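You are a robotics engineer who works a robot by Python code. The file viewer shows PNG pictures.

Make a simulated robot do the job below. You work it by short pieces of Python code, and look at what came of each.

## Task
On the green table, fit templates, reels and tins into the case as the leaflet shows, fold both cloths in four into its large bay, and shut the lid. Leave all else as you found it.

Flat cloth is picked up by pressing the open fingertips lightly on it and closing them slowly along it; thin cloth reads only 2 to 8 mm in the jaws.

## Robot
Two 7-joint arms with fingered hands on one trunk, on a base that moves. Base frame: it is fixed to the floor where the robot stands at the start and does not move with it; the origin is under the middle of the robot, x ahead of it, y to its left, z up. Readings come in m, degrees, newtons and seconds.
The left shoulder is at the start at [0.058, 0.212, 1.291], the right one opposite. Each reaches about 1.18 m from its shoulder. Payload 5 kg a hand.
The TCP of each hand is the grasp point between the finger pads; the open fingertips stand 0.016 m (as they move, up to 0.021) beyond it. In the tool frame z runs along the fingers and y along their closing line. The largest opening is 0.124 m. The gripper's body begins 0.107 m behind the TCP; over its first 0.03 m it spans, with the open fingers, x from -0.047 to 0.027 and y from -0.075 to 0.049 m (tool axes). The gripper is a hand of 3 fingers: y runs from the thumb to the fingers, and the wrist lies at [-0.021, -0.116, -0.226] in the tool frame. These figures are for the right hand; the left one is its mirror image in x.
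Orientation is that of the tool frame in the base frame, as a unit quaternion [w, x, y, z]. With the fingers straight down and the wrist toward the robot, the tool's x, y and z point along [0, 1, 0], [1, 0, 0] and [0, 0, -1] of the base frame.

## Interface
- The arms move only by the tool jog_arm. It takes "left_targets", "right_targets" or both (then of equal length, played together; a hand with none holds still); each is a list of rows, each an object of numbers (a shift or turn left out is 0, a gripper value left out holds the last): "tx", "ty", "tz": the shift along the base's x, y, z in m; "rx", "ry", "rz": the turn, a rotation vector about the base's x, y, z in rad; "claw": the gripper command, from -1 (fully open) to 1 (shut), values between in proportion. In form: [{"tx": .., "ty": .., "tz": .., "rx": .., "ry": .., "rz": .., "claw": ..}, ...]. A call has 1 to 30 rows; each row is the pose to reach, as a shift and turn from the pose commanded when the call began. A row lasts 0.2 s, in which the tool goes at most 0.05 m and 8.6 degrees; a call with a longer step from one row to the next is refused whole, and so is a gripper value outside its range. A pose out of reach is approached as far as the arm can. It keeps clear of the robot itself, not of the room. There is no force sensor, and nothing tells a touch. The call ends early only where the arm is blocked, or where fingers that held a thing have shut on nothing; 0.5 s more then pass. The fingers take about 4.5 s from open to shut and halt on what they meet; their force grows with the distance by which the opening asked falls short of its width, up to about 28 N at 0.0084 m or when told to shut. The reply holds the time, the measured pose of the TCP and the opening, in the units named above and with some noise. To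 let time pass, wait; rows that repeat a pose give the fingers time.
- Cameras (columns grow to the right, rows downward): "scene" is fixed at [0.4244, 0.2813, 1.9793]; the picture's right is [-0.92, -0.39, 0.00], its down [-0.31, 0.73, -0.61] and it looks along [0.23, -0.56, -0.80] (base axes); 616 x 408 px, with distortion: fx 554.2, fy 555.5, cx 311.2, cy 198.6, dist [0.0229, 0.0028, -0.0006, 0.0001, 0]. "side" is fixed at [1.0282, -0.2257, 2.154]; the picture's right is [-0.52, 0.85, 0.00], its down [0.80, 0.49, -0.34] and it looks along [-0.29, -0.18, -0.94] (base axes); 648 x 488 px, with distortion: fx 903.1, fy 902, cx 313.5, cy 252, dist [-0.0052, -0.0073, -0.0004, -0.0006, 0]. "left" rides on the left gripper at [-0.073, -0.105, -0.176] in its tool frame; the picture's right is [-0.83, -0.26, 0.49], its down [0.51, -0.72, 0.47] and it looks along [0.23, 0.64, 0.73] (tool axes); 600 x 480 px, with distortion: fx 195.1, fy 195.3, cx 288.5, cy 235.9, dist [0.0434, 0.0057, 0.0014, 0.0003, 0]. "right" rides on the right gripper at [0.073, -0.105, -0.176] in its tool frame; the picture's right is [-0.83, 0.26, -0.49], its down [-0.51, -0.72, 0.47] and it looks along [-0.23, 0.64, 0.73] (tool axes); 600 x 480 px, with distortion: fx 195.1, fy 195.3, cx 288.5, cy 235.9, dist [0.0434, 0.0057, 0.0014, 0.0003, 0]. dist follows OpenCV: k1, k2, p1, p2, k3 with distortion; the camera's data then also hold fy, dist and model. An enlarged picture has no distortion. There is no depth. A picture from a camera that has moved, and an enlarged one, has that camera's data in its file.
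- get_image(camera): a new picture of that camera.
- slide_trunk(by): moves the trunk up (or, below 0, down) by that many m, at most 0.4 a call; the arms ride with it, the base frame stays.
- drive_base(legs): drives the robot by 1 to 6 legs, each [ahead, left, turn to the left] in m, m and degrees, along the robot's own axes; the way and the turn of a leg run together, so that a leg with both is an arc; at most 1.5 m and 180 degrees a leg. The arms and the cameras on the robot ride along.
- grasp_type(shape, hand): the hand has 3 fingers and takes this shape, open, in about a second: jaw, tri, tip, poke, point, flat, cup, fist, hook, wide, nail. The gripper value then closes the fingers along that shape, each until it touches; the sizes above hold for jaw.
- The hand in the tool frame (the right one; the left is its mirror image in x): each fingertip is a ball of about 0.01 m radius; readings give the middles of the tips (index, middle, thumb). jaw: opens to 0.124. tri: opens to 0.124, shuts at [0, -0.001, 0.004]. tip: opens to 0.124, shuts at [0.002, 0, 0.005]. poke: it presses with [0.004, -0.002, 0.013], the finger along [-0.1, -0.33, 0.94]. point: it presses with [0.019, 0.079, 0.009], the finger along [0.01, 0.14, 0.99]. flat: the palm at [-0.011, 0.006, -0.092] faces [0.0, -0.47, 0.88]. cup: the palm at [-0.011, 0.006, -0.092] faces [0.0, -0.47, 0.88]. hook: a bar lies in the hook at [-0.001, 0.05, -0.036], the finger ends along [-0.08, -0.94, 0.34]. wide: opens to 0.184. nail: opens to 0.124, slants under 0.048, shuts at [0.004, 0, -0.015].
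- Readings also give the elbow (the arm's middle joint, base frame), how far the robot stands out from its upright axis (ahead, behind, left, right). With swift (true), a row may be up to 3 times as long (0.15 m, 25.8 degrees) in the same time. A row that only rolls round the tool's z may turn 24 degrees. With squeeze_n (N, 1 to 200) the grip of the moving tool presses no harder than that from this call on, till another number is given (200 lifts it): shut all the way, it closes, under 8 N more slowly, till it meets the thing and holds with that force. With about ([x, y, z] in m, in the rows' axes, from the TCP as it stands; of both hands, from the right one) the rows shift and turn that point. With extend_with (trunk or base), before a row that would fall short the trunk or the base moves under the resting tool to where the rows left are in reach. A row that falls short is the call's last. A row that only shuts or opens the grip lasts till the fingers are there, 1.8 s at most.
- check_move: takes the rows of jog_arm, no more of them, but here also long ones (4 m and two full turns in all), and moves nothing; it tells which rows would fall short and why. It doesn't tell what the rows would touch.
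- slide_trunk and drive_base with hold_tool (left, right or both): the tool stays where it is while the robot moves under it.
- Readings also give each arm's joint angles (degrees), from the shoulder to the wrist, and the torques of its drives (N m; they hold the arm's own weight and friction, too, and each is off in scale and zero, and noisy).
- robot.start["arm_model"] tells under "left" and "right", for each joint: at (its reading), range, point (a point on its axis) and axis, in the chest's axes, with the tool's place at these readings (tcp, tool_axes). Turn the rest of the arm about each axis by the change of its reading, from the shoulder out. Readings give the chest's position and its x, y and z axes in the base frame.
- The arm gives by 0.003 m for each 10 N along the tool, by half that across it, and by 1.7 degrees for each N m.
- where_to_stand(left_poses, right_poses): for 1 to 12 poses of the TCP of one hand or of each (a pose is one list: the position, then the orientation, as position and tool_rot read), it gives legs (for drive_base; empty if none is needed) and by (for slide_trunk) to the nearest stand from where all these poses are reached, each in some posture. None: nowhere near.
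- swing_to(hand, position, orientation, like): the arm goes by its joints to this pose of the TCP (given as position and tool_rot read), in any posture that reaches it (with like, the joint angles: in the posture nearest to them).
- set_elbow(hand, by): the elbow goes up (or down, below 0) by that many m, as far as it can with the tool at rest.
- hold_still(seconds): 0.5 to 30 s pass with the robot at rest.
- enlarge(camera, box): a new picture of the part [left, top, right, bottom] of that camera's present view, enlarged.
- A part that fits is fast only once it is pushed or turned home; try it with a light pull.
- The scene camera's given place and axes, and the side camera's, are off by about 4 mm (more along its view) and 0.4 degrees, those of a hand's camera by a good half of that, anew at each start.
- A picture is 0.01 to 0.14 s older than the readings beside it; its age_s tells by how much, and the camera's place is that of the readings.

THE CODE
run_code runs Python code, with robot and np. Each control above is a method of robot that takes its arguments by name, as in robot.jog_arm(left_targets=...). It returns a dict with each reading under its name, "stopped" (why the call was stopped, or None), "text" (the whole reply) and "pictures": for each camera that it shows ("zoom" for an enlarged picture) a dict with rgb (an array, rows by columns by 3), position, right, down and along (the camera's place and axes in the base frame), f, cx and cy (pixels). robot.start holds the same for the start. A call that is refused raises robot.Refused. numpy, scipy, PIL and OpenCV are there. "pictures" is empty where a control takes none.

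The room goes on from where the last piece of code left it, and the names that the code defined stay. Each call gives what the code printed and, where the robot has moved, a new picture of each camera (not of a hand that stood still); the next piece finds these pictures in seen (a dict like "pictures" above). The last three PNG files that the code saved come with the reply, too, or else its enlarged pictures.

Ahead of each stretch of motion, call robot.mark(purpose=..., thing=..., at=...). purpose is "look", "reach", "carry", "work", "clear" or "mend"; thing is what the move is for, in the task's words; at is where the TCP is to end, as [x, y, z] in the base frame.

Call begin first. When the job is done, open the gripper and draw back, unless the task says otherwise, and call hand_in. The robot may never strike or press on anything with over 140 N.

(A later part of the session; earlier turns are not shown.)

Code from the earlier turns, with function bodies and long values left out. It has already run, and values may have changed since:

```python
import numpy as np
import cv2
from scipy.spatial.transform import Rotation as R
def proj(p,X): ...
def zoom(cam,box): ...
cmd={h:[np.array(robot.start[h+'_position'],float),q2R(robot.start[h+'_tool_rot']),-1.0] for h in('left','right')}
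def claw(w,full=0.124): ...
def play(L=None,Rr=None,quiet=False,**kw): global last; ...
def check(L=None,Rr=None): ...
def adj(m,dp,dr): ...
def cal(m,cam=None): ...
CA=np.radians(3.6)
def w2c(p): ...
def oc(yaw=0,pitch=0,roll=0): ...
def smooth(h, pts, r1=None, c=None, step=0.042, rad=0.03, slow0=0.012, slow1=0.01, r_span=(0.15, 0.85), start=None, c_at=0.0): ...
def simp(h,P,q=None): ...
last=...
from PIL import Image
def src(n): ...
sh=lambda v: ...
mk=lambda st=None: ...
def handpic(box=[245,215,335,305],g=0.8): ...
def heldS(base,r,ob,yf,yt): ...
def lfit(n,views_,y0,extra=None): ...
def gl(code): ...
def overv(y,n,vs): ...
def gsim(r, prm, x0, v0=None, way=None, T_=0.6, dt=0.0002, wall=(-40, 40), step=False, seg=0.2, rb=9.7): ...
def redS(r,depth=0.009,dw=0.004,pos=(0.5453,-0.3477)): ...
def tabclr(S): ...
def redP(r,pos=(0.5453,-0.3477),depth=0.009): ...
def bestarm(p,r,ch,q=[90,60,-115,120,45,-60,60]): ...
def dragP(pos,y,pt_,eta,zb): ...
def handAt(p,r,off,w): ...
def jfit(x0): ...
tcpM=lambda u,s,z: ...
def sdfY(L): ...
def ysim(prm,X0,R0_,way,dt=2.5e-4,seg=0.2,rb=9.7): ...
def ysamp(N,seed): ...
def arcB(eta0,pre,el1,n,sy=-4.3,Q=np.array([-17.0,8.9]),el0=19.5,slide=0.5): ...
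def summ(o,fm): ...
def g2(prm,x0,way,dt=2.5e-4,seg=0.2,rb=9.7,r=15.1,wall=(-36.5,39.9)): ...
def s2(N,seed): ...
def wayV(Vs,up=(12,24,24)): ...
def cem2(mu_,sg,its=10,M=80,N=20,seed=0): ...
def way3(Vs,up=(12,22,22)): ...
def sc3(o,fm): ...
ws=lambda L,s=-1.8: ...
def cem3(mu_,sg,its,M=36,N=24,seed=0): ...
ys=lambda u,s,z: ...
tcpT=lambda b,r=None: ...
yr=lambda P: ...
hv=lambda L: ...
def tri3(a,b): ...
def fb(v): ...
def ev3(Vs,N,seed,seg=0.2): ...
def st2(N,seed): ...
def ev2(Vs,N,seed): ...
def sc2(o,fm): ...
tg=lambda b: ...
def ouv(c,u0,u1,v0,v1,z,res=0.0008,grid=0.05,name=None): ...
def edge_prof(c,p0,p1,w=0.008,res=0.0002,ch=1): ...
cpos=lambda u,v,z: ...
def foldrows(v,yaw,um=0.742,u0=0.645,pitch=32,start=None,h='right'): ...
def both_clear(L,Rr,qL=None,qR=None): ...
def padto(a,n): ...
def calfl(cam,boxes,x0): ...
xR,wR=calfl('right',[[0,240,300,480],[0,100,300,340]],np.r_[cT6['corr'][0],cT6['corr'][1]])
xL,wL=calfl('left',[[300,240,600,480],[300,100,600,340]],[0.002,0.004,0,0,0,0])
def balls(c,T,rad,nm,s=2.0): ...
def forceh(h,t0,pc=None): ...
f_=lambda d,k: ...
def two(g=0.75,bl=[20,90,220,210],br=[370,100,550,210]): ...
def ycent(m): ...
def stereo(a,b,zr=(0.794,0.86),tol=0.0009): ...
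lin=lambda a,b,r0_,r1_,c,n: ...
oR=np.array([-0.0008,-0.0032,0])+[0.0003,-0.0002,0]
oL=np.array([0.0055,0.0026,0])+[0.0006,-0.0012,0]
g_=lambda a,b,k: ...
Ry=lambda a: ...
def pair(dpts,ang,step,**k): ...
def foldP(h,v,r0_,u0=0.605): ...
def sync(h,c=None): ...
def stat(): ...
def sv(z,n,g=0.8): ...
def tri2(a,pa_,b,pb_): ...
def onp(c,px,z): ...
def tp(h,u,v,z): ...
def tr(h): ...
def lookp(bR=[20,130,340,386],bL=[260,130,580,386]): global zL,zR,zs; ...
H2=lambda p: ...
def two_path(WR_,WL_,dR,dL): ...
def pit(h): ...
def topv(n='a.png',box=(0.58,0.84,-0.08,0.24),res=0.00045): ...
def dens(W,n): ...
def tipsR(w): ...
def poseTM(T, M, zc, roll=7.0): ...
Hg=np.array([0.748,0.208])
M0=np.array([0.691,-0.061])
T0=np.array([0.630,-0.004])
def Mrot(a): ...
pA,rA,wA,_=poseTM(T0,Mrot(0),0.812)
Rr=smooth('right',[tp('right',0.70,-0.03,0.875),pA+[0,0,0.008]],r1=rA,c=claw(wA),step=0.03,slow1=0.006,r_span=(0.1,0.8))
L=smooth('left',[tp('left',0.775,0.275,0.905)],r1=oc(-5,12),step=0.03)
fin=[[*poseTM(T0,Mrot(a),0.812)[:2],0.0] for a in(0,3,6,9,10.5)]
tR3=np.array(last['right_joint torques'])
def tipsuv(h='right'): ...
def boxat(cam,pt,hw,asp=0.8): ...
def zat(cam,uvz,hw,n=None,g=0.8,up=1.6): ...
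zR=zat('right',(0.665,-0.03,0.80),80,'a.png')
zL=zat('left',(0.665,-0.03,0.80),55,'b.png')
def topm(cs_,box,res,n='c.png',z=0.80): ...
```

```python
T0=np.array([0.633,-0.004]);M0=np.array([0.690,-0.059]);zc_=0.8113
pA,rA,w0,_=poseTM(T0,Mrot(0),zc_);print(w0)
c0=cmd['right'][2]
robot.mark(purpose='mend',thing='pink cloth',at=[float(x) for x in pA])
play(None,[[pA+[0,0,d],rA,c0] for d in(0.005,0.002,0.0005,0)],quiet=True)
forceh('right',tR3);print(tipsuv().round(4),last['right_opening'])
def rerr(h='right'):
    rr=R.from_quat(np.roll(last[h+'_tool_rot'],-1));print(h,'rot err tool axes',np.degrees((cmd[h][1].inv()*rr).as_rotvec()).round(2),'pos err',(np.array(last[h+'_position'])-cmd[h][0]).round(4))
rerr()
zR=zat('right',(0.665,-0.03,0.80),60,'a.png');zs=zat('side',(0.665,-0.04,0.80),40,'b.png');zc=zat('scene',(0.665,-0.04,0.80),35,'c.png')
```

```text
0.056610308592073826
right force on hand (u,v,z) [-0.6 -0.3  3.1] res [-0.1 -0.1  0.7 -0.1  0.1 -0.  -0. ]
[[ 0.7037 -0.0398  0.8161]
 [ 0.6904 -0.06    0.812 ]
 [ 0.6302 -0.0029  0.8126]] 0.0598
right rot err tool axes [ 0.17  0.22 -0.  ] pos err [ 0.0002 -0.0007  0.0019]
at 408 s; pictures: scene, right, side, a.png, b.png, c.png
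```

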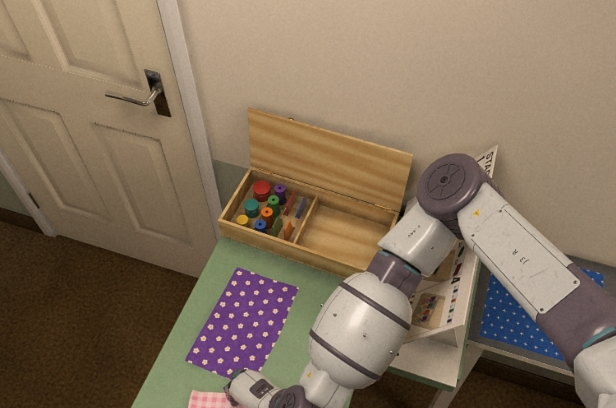

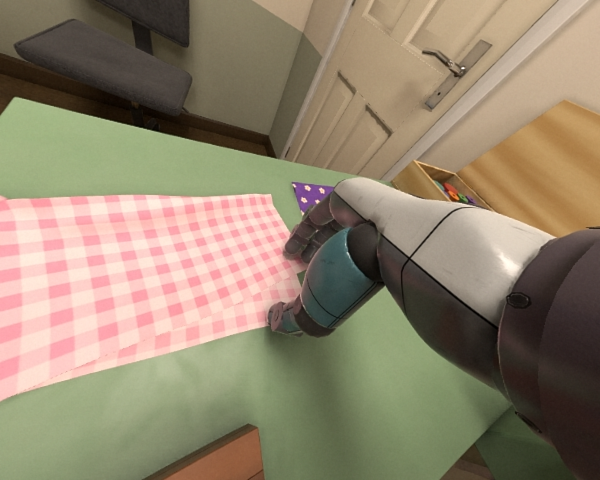

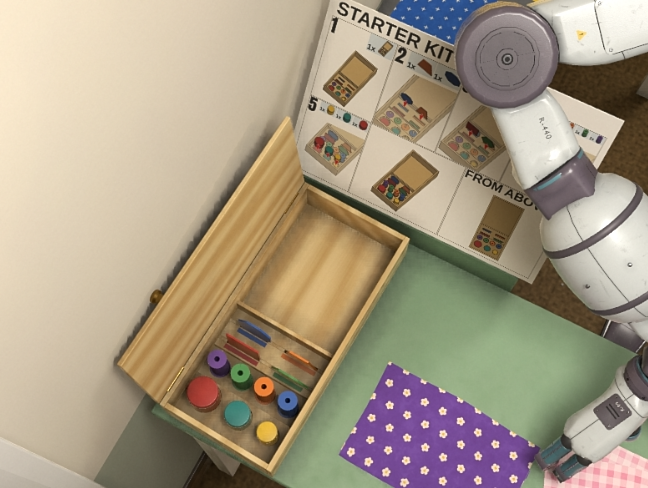

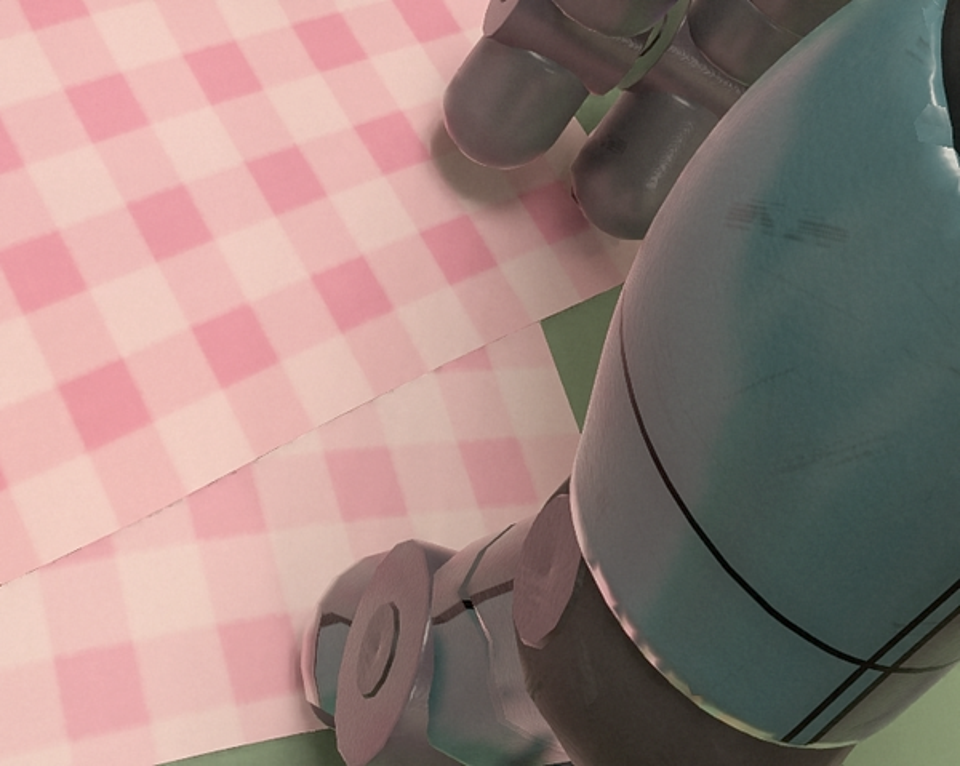

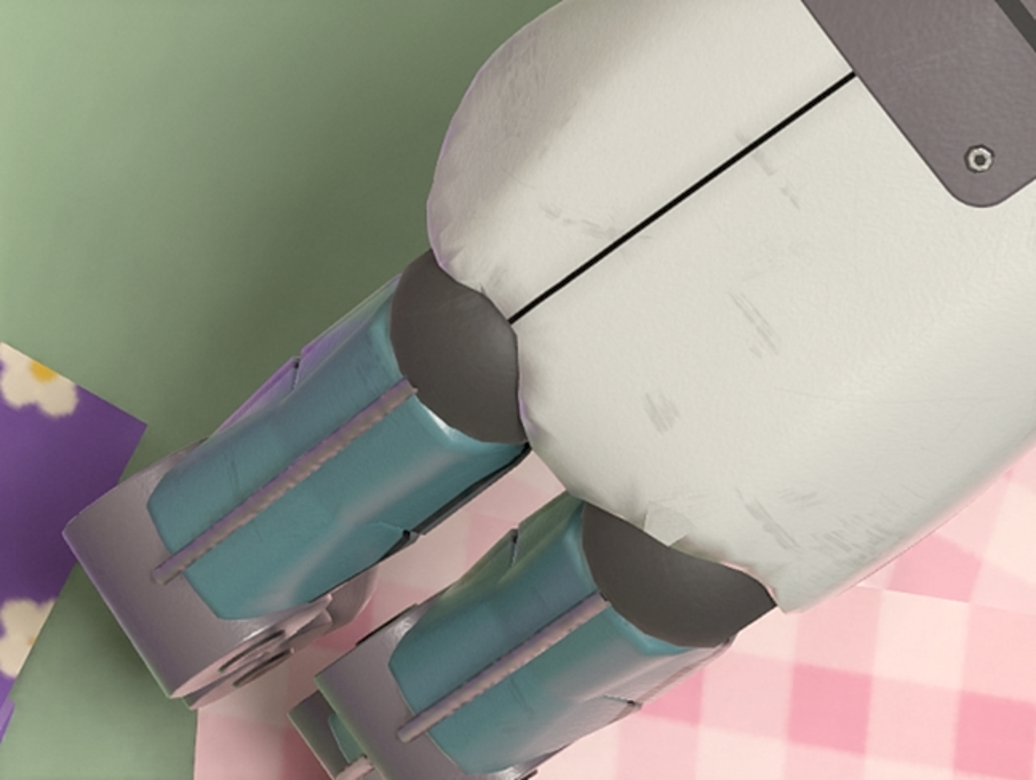

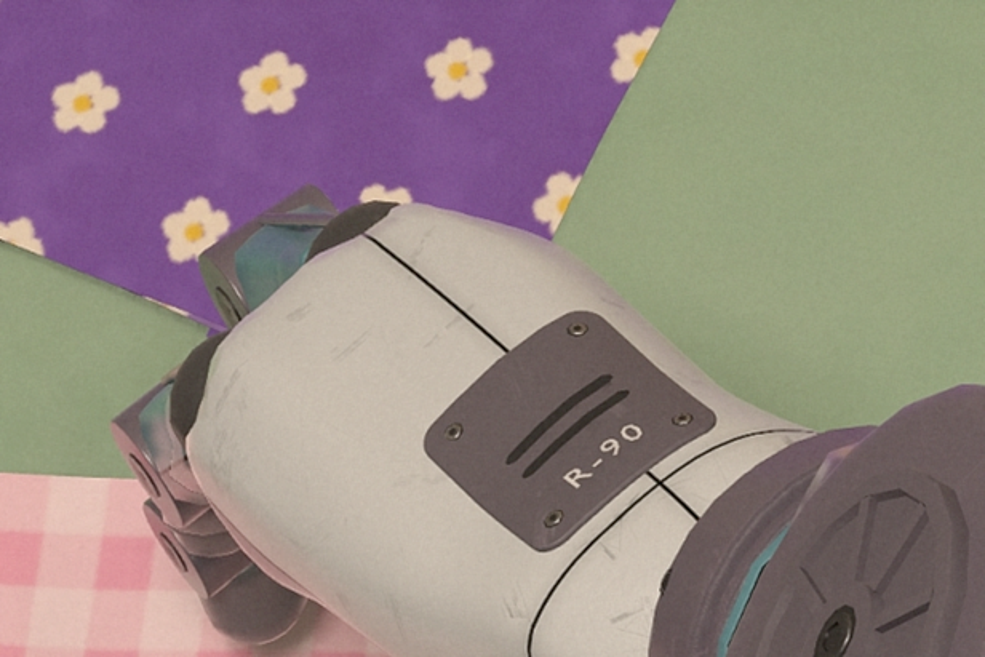

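```python
def seqTM(As,zc,dp=0.8):
    o=[]
    for a in As:
        p,r,w,_=poseTM(T0,Mrot(a),zc);o.append([p,r*R.from_rotvec([np.radians(dp),0,0]),claw(w+0.001)])
    return o
S=seqTM([0,0.8,1.7,2.6,3.5],0.811);S[0][2]=cmd['right'][2]
print([w2c(S[-1][0]+oR+S[-1][1].apply(t)).round(4) for t in tipsR(0.043)])
play(None,S,quiet=True)
forceh('right',tR3);print(tipsuv().round(4),last['right_opening']);rerr()
zR=zat('right',(0.665,-0.01,0.80),90,'a.png');zL=zat('left',(0.70,0.08,0.80),130,'b.png')
topm([zR,zL],(0.60,0.82,-0.09,0.23),0.00045)
```

```text
[array([ 0.6879, -0.0352,  0.813 ]), array([ 0.6741, -0.0551,  0.8106]), array([ 0.6327, -0.0038,  0.8114])]
right force on hand (u,v,z) [ 0.8 -0.5  1.9] res [ 0.8 -0.5 -0.5 -0.2  0.1 -0.   0. ]
[[ 0.6883 -0.0358  0.8145]
 [ 0.673  -0.0557  0.8122]
 [ 0.6336 -0.0049  0.8129]] 0.0392
right rot err tool axes [-0.05  0.19  0.07] pos err [ 0.0004 -0.0008  0.0018]
at 409 s; pictures: scene, right, side, a.png, b.png, c.png
```

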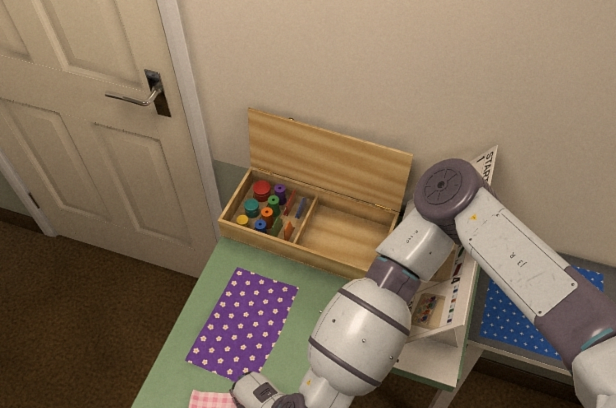

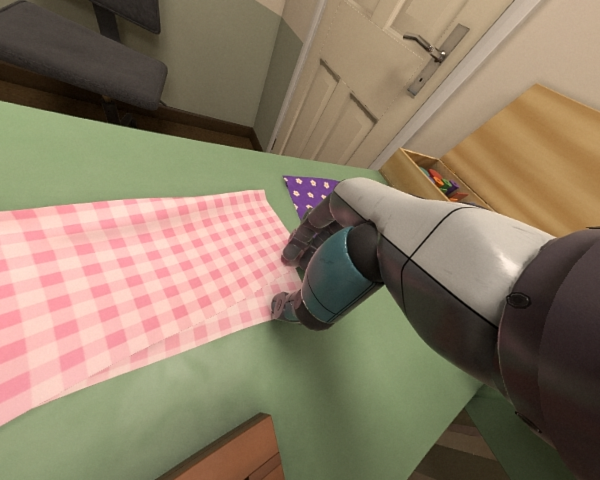

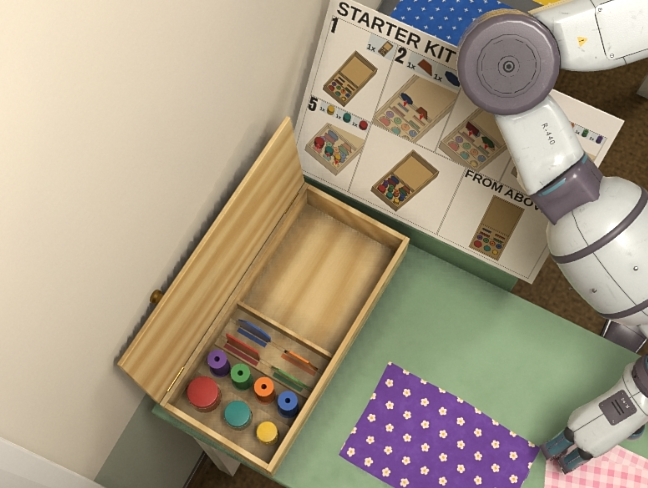

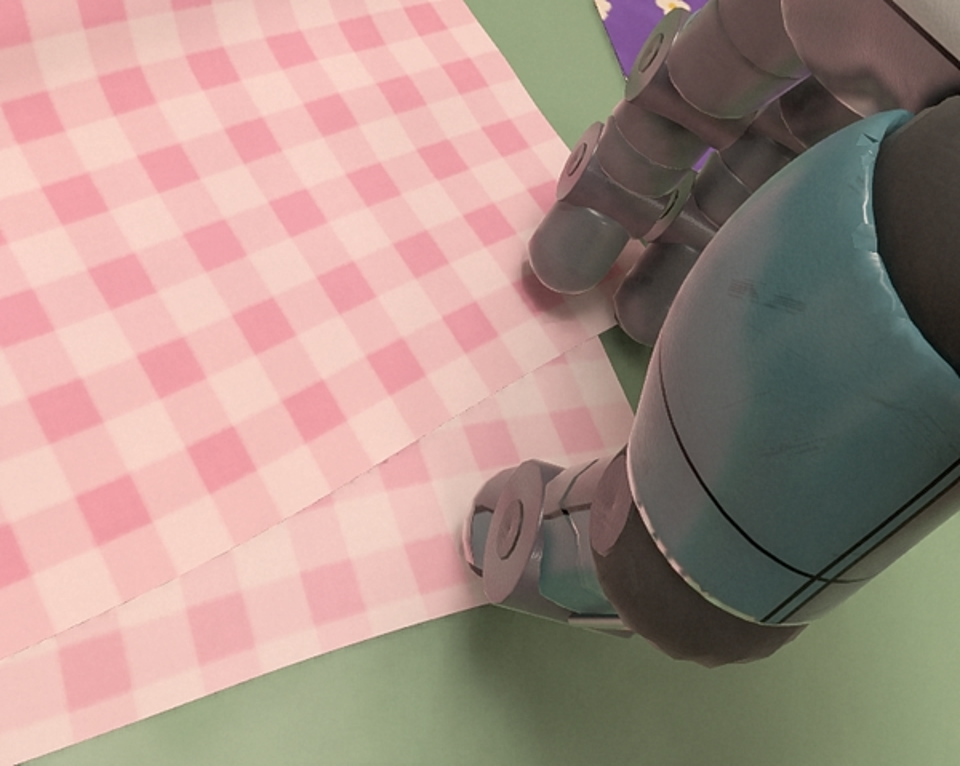

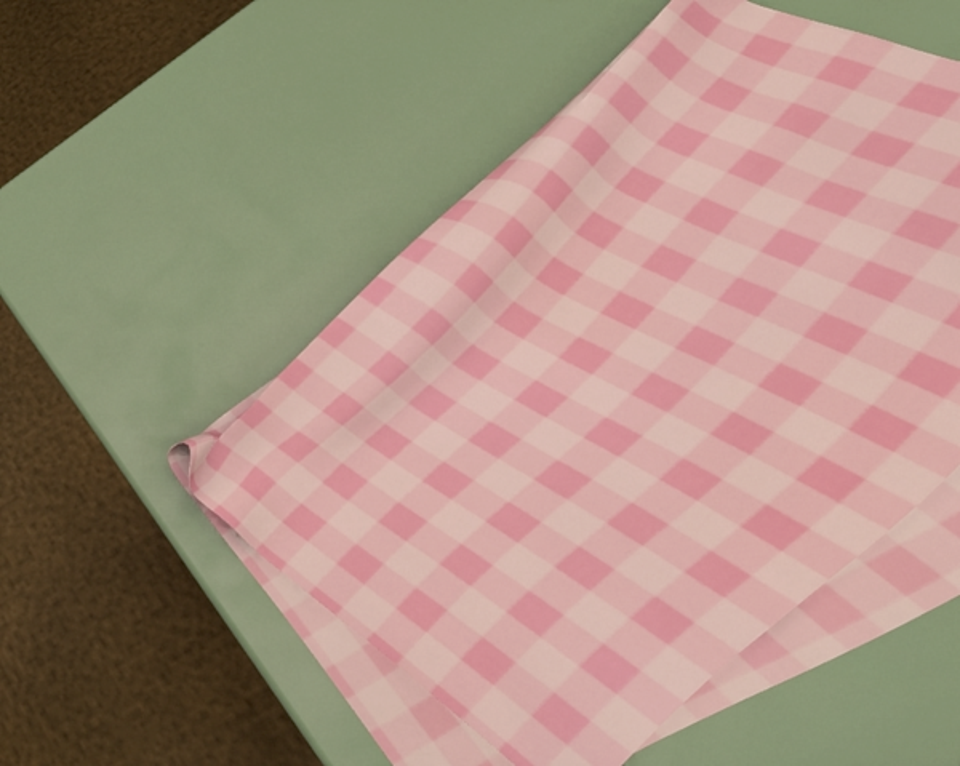

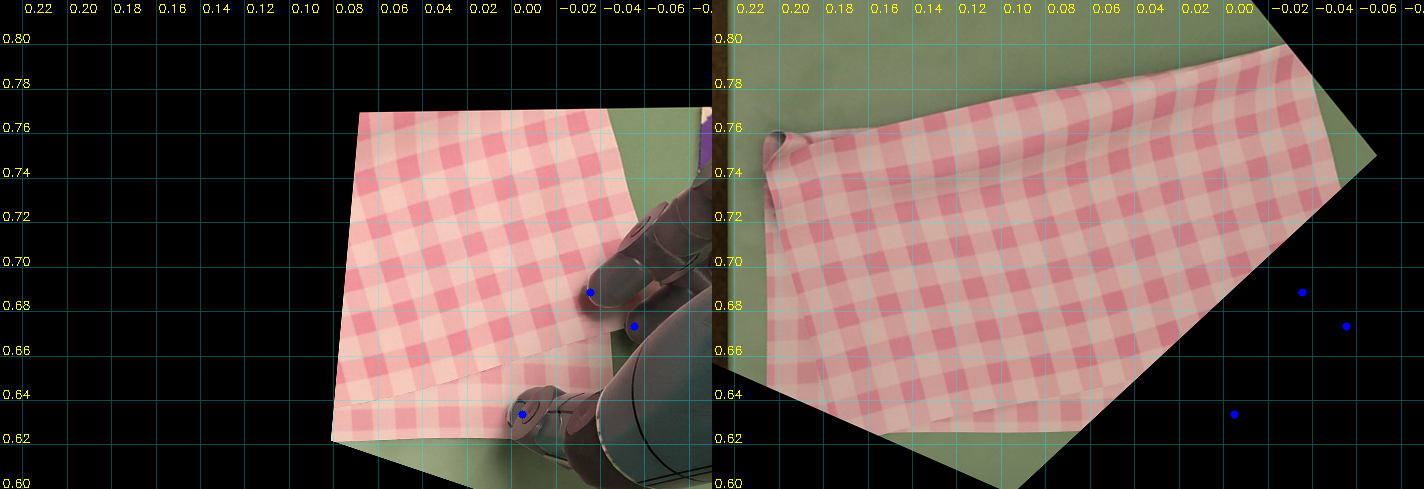

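```python
T0=np.array([0.633,-0.002]);M0=np.array([0.698,-0.051])
def seqTM(As,zc,dp=0.8,roll=5.0):
    o=[]
    for a in As:
        p,r,w,_=poseTM(T0,Mrot(a),zc,roll);o.append([p,r*R.from_rotvec([np.radians(dp),0,0]),claw(w+0.003)])
    return o
S0=seqTM([0],0.8107)[0];p0,r0,c0=cmd['right'];up=np.array([0,0,1.])
S=[[p0+up*0.005,r0,c0]]+[[q[0]+up*0.006,q[1],S0[2]] for q in lin(p0,S0[0],r0,S0[1],0,4)]+[[S0[0]+up*d,S0[1],S0[2]] for d in(0.003,0.001,0)]
play(None,S,quiet=True)
forceh('right',tR3);print(tipsuv().round(4),last['right_opening']);rerr()
zR=zat('right',(0.665,-0.03,0.80),60,'a.png')
if not last['stopped']:
    play(None,seqTM([0.8,1.7,2.6,3.3],0.8107),quiet=True)
    forceh('right',tR3);print(tipsuv().round(4),last['right_opening']);rerr()
    zR=zat('right',(0.69,0.0,0.80),110,'b.png');zL=zat('left',(0.70,0.08,0.80),150)
    topm([zR,zL],(0.60,0.82,-0.09,0.23),0.00045)
```

```text
right force on hand (u,v,z) [-0.3 -0.3  2.4] res [ 0.8  0.4  0.4 -0.3  0.3  0.1 -0. ]
[[ 0.707  -0.0299  0.814 ]
 [ 0.6976 -0.0519  0.8124]
 [ 0.6306 -0.0021  0.8139]] 0.0609
right rot err tool axes [-0.06  0.15 -0.11] pos err [ 0.0003 -0.0007  0.0016]
right force on hand (u,v,z) [-0.3 -0.6  2.8] res [ 1.2 -0.8 -0.5 -0.3  0.2 -0.  -0. ]
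[[ 0.6871 -0.0231  0.814 ]
 [ 0.6777 -0.0458  0.8122]
 [ 0.6407 -0.0078  0.8139]] 0.035
right rot err tool axes [0.17 0.15 0.01] pos err [-0.0001 -0.001   0.0018]
at 413 s; pictures: scene, right, side, a.png, b.png, c.png
```

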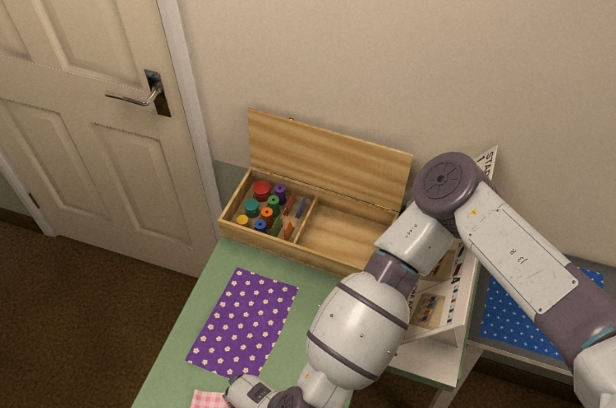

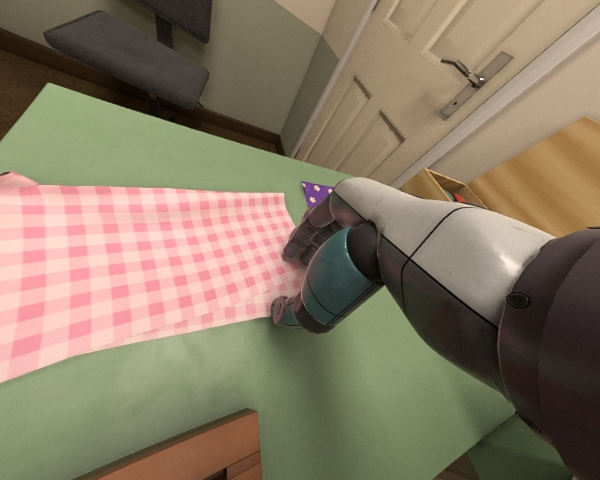

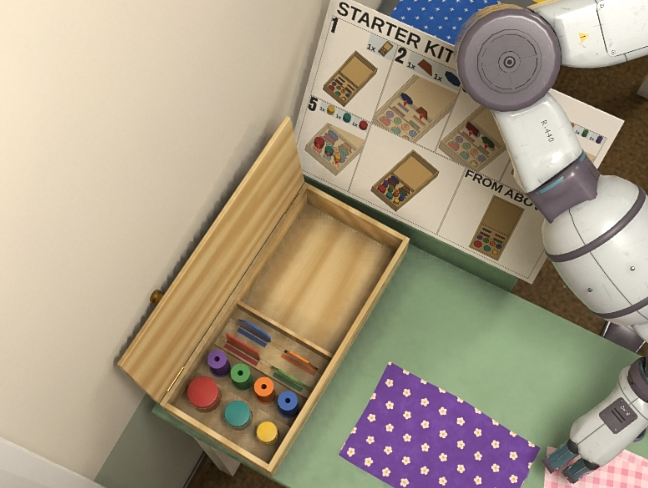

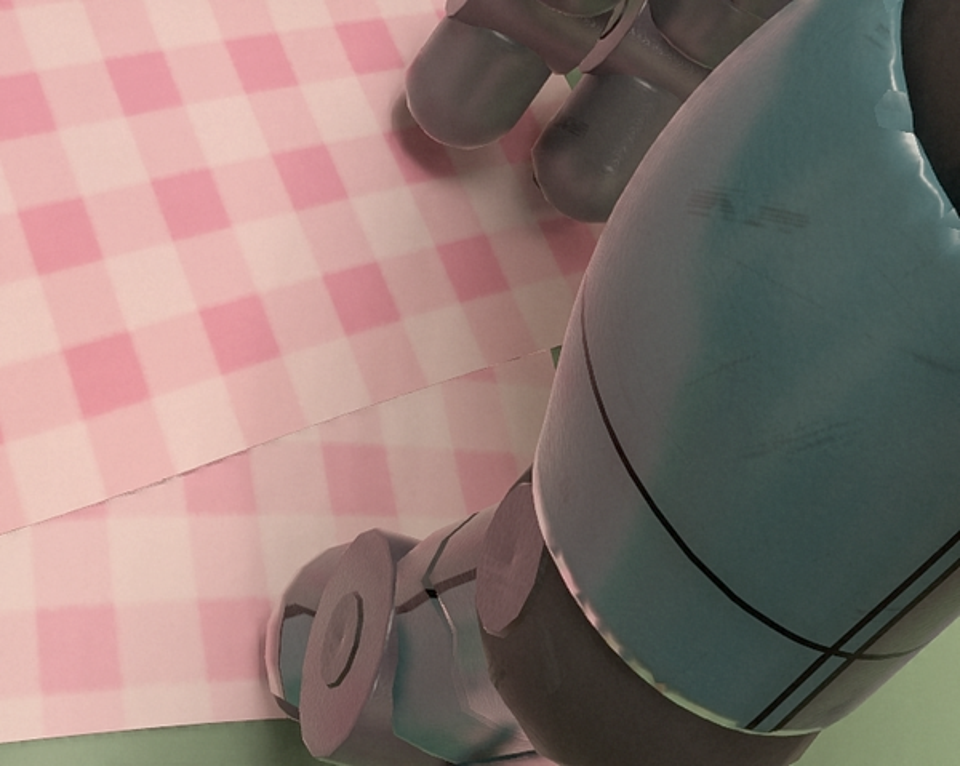

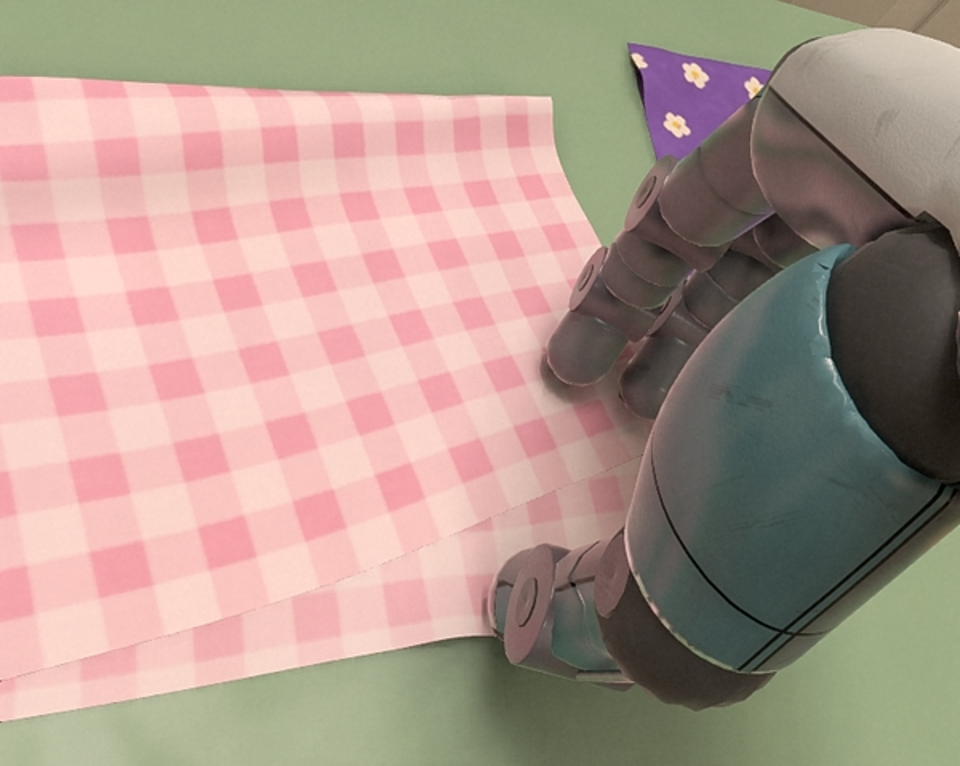

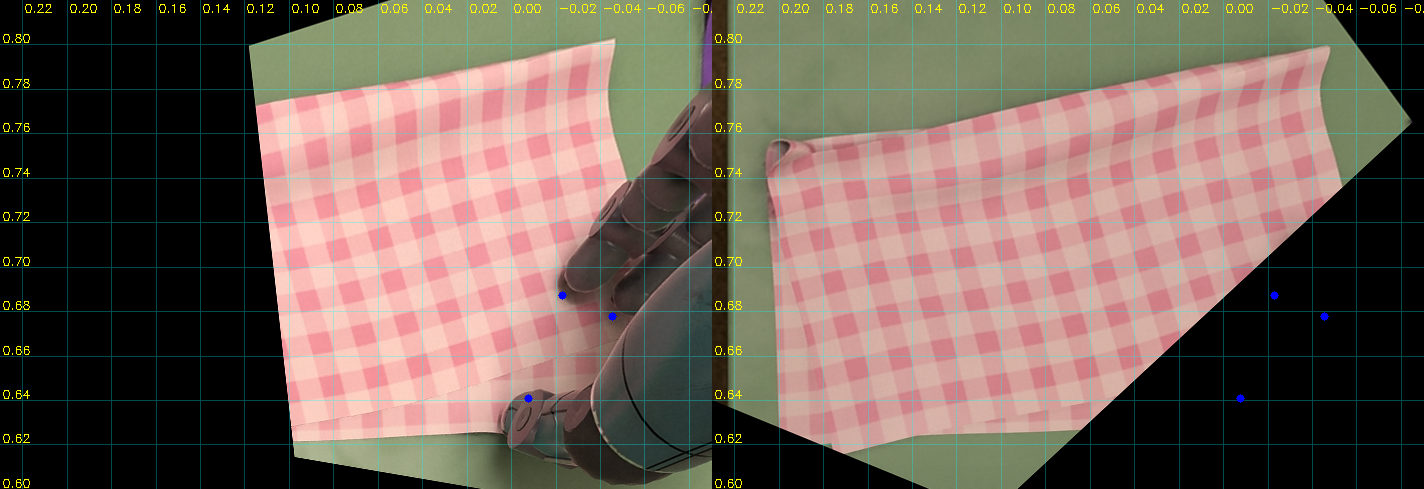

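```python
zc=zat('scene',(0.74,-0.05,0.80),40,'a.png');zR=zat('right',(0.785,-0.04,0.805),35,'b.png');z2=zat('left',(0.76,0.2,0.805),50,'c.png')
print(last['right_fingertips'],cmd['right'][2],(1-cmd['right'][2])/2*0.124)
simp('right',[cmd['right']])
```

```text
[[0.0086, 0.0248, 0.0045], [-0.0159, 0.0275, 0.0041], [-0.0003, -0.0232, 0.0028]] 0.22598220196031316 0.04798910347846058
sim right clear [0.191 0.038 0.232 0.138] at [0 0 0 0] of 1 margin 27 j4 err 0.0000 q [  80.   50. -111.  117.   19.  -74.  118.]
at 413 s; pictures: a.png, b.png, c.png
```

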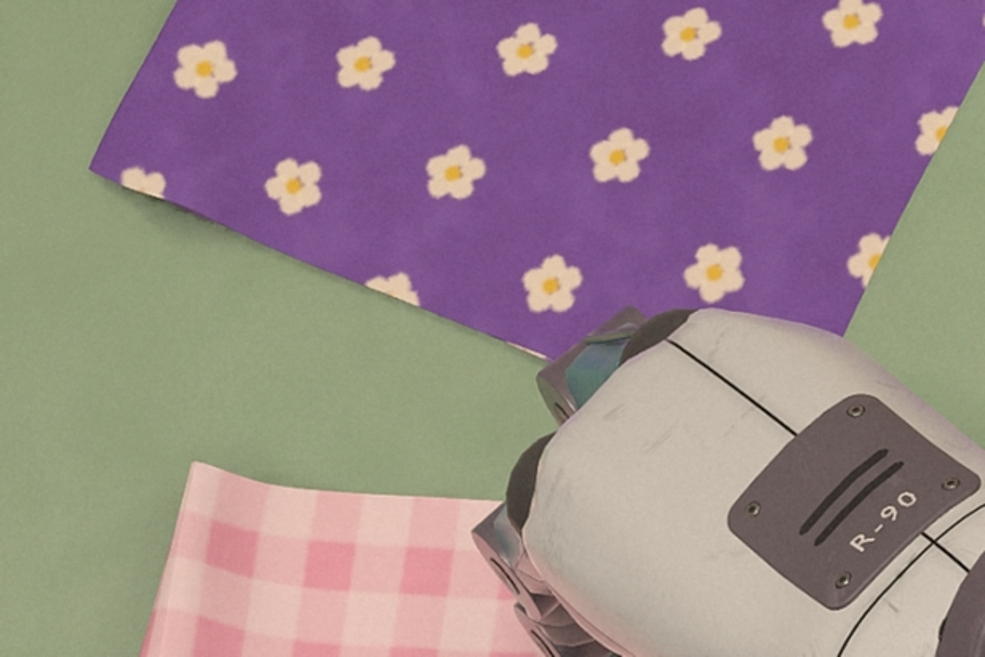

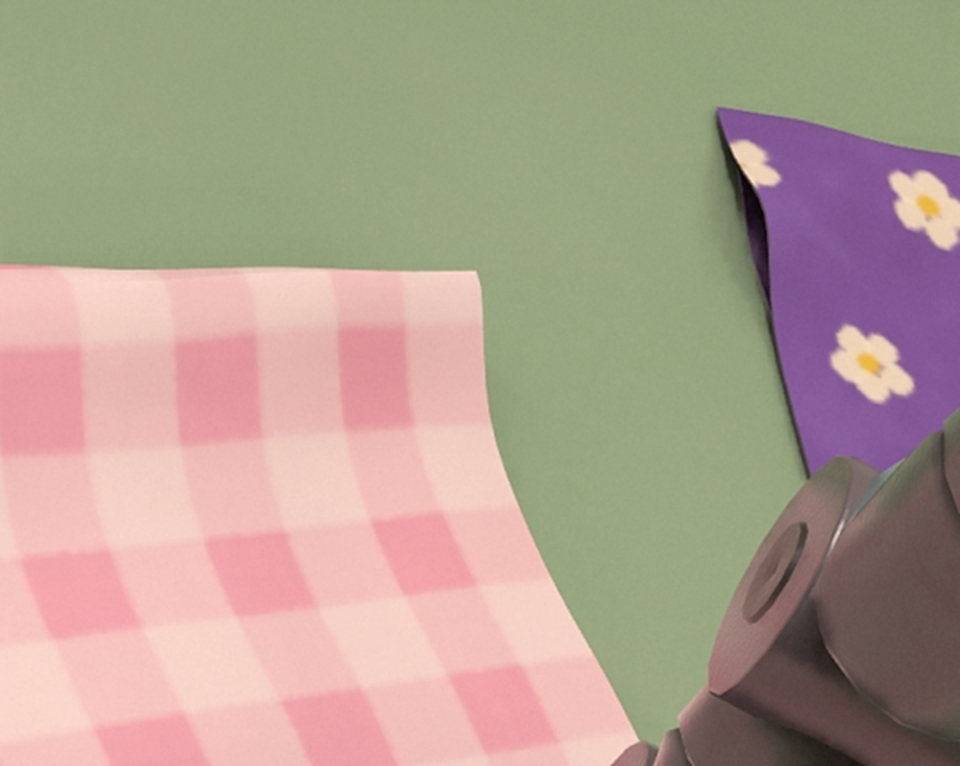

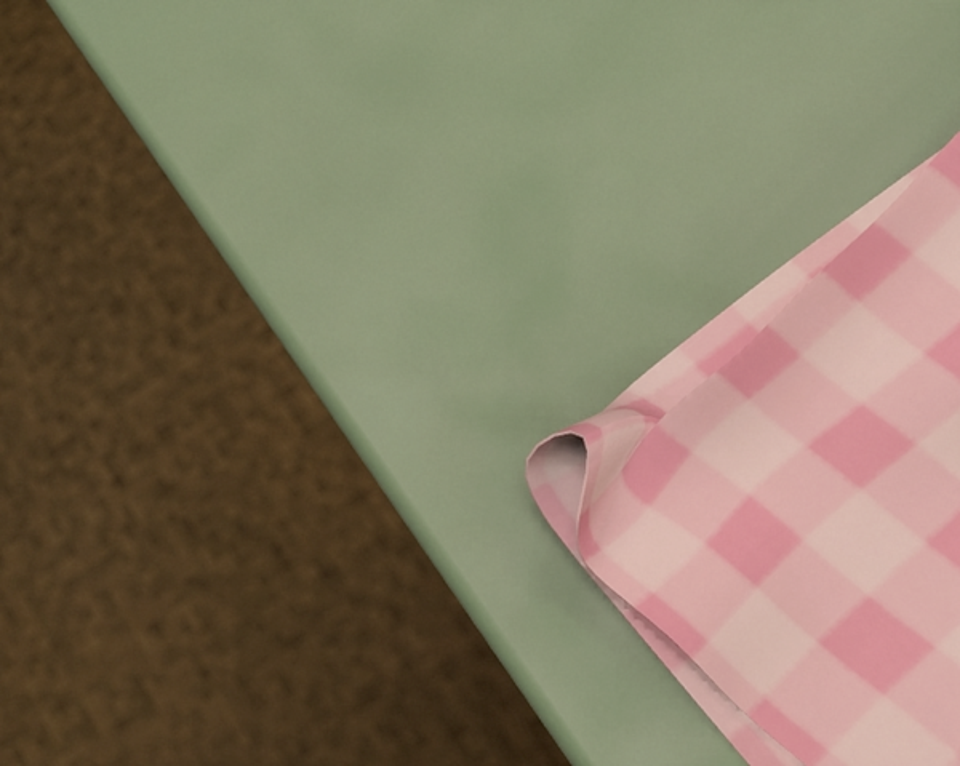

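```python
def poseT(T,yaw,w,zc,pitch=0.0):
    r=oc(yaw,pitch);t=tipsR(w)[2];return cpos(T[0],T[1],zc)-oR-r.apply(t),r
T0=np.array([0.637,-0.037]);up=np.array([0,0,1.])
pB,rB=poseT(T0,8,0.079,0.8118,0.0)
print([w2c(pB+oR+rB.apply(t)).round(4) for t in tipsR(0.079)])
p0,r0,c0=cmd['right']
S=[[p0+up*0.006,r0,c0]]+[[q[0]+up*(0.009+0.004*np.sin(np.pi*(i+1)/8)),q[1],claw(0.079)] for i,q in enumerate(lin(p0,pB,r0,rB,0,8))]+[[pB+up*d,rB,claw(0.079)] for d in(0.005,0.002,0)]
simp('right',S)
robot.mark(purpose='mend',thing='pink cloth',at=[float(x) for x in pB])
play(None,S[:-2],quiet=True);tR3=np.array(last['right_joint torques']);rerr()
if not last['stopped']:
    play(None,S[-2:],quiet=True)
forceh('right',tR3);print(tipsuv().round(4),last['right_opening']);rerr()
zR=zat('right',(0.68,0.0,0.80),130,'a.png');zL=zat('left',(0.70,0.08,0.80),170)
topm([zR,zL],(0.60,0.82,-0.09,0.23),0.00045)
```

```text
[array([ 0.7339, -0.0148,  0.8103]), array([ 0.7382, -0.0387,  0.8108]), array([ 0.637 , -0.037 ,  0.8118])]
sim right clear [0.169 0.04  0.233 0.144] at [8 0 0 0] of 12 margin 26 j4 err 0.0000 q [  89.   53. -120.  112.   21.  -45.   86.]
right rot err tool axes [-0.23 -0.11 -0.01] pos err [ 0.0001 -0.001   0.0014]
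right force on hand (u,v,z) [2.  0.3 0.8] res [-0.   0.1 -0.5  0.2 -0.2  0.   0. ]
[[ 0.7337 -0.0158  0.8116]
 [ 0.7371 -0.0397  0.8117]
 [ 0.6375 -0.0381  0.8127]] 0.078
right rot err tool axes [-0.39 -0.12 -0.01] pos err [ 0.0004 -0.0006  0.0017]
at 417 s; pictures: scene, right, side, a.png, c.png
```

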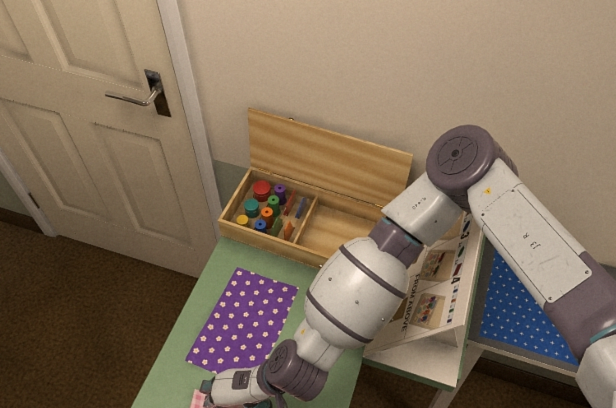

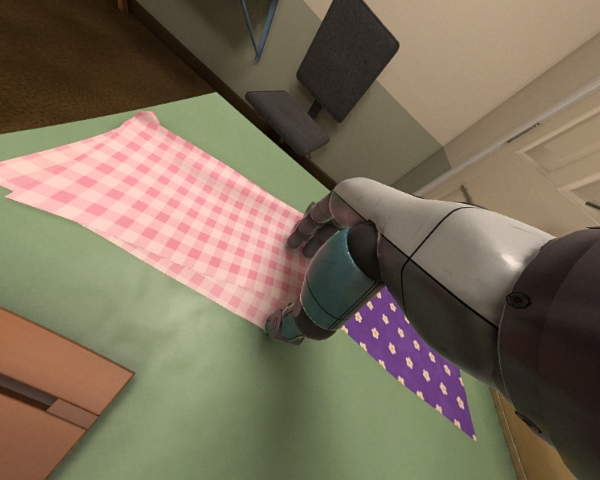

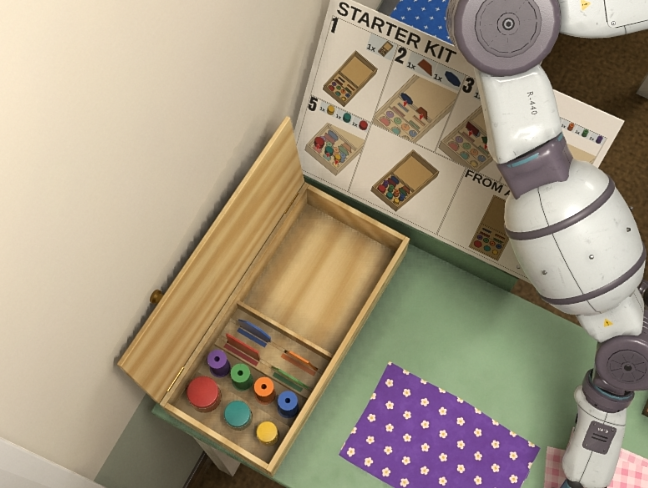

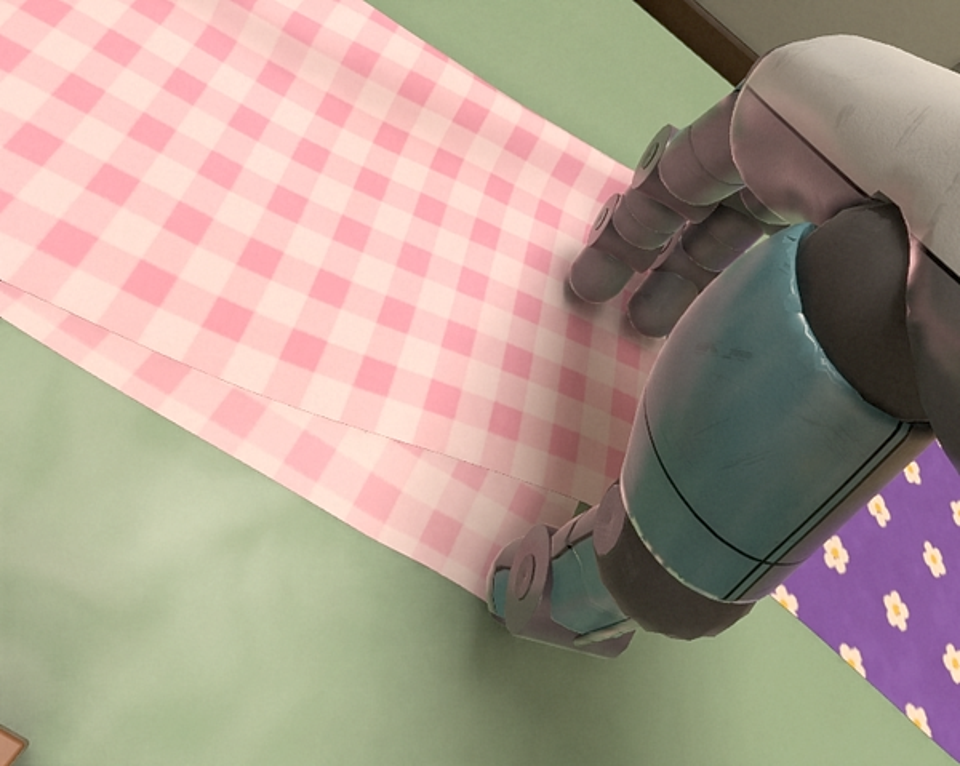

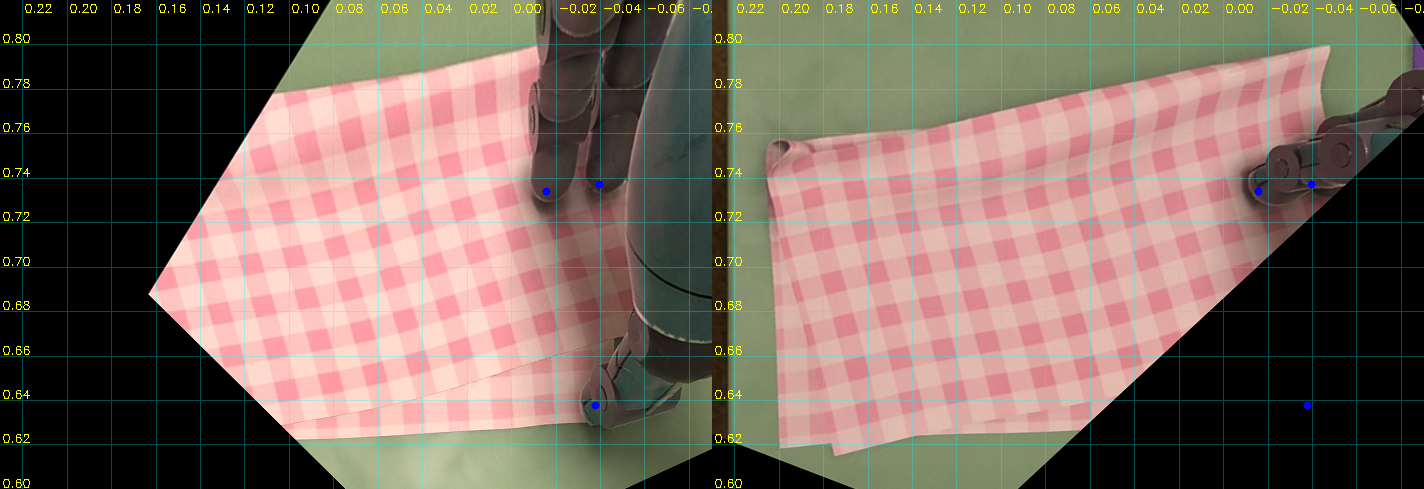

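```python
T0=np.array([0.640,-0.036])
def seqT(ws,zc,yaw=8,pitch=-0.2,dw=0.0): return [[*poseT(T0,yaw,w,zc,pitch),claw(w+dw)] for w in ws]
S=seqT([0.079],0.8125)+seqT([0.079],0.811)+seqT([0.079],0.8101)
for s in S: s[2]=cmd['right'][2]
play(None,S,quiet=True);forceh('right',tR3);print(tipsuv().round(4),last['right_opening']);rerr()
play(None,seqT([0.075,0.071,0.067,0.064],0.8101,dw=0.001),quiet=True);forceh('right',tR3);print(tipsuv().round(4),last['right_opening']);rerr()
zR=zat('right',(0.68,0.0,0.80),110,'a.png');zL=zat('left',(0.70,0.08,0.80),170)
topm([zR,zL],(0.60,0.82,-0.09,0.23),0.00045)
```

```text
right force on hand (u,v,z) [ 1.1 -0.1  2.2] res [ 0.3 -0.1 -0.4  0.  -0.   0.   0. ]
[[ 0.7369 -0.0148  0.8114]
 [ 0.7402 -0.0386  0.8115]
 [ 0.6406 -0.0367  0.8125]] 0.0794
right rot err tool axes [-0.19 -0.12  0.15] pos err [ 0.0005 -0.0004  0.003 ]
right force on hand (u,v,z) [2.6 0.3 4.6] res [ 0.9 -0.6 -1.3  0.1 -0.1 -0.  -0.1]
[[ 0.7126 -0.0177  0.8128]
 [ 0.717  -0.0405  0.8127]
 [ 0.6536 -0.0342  0.814 ]] 0.0462
right rot err tool axes [-0.28 -0.05 -0.01] pos err [0.0004 0.     0.0031]
at 419 s; pictures: scene, right, side, a.png, c.png
```

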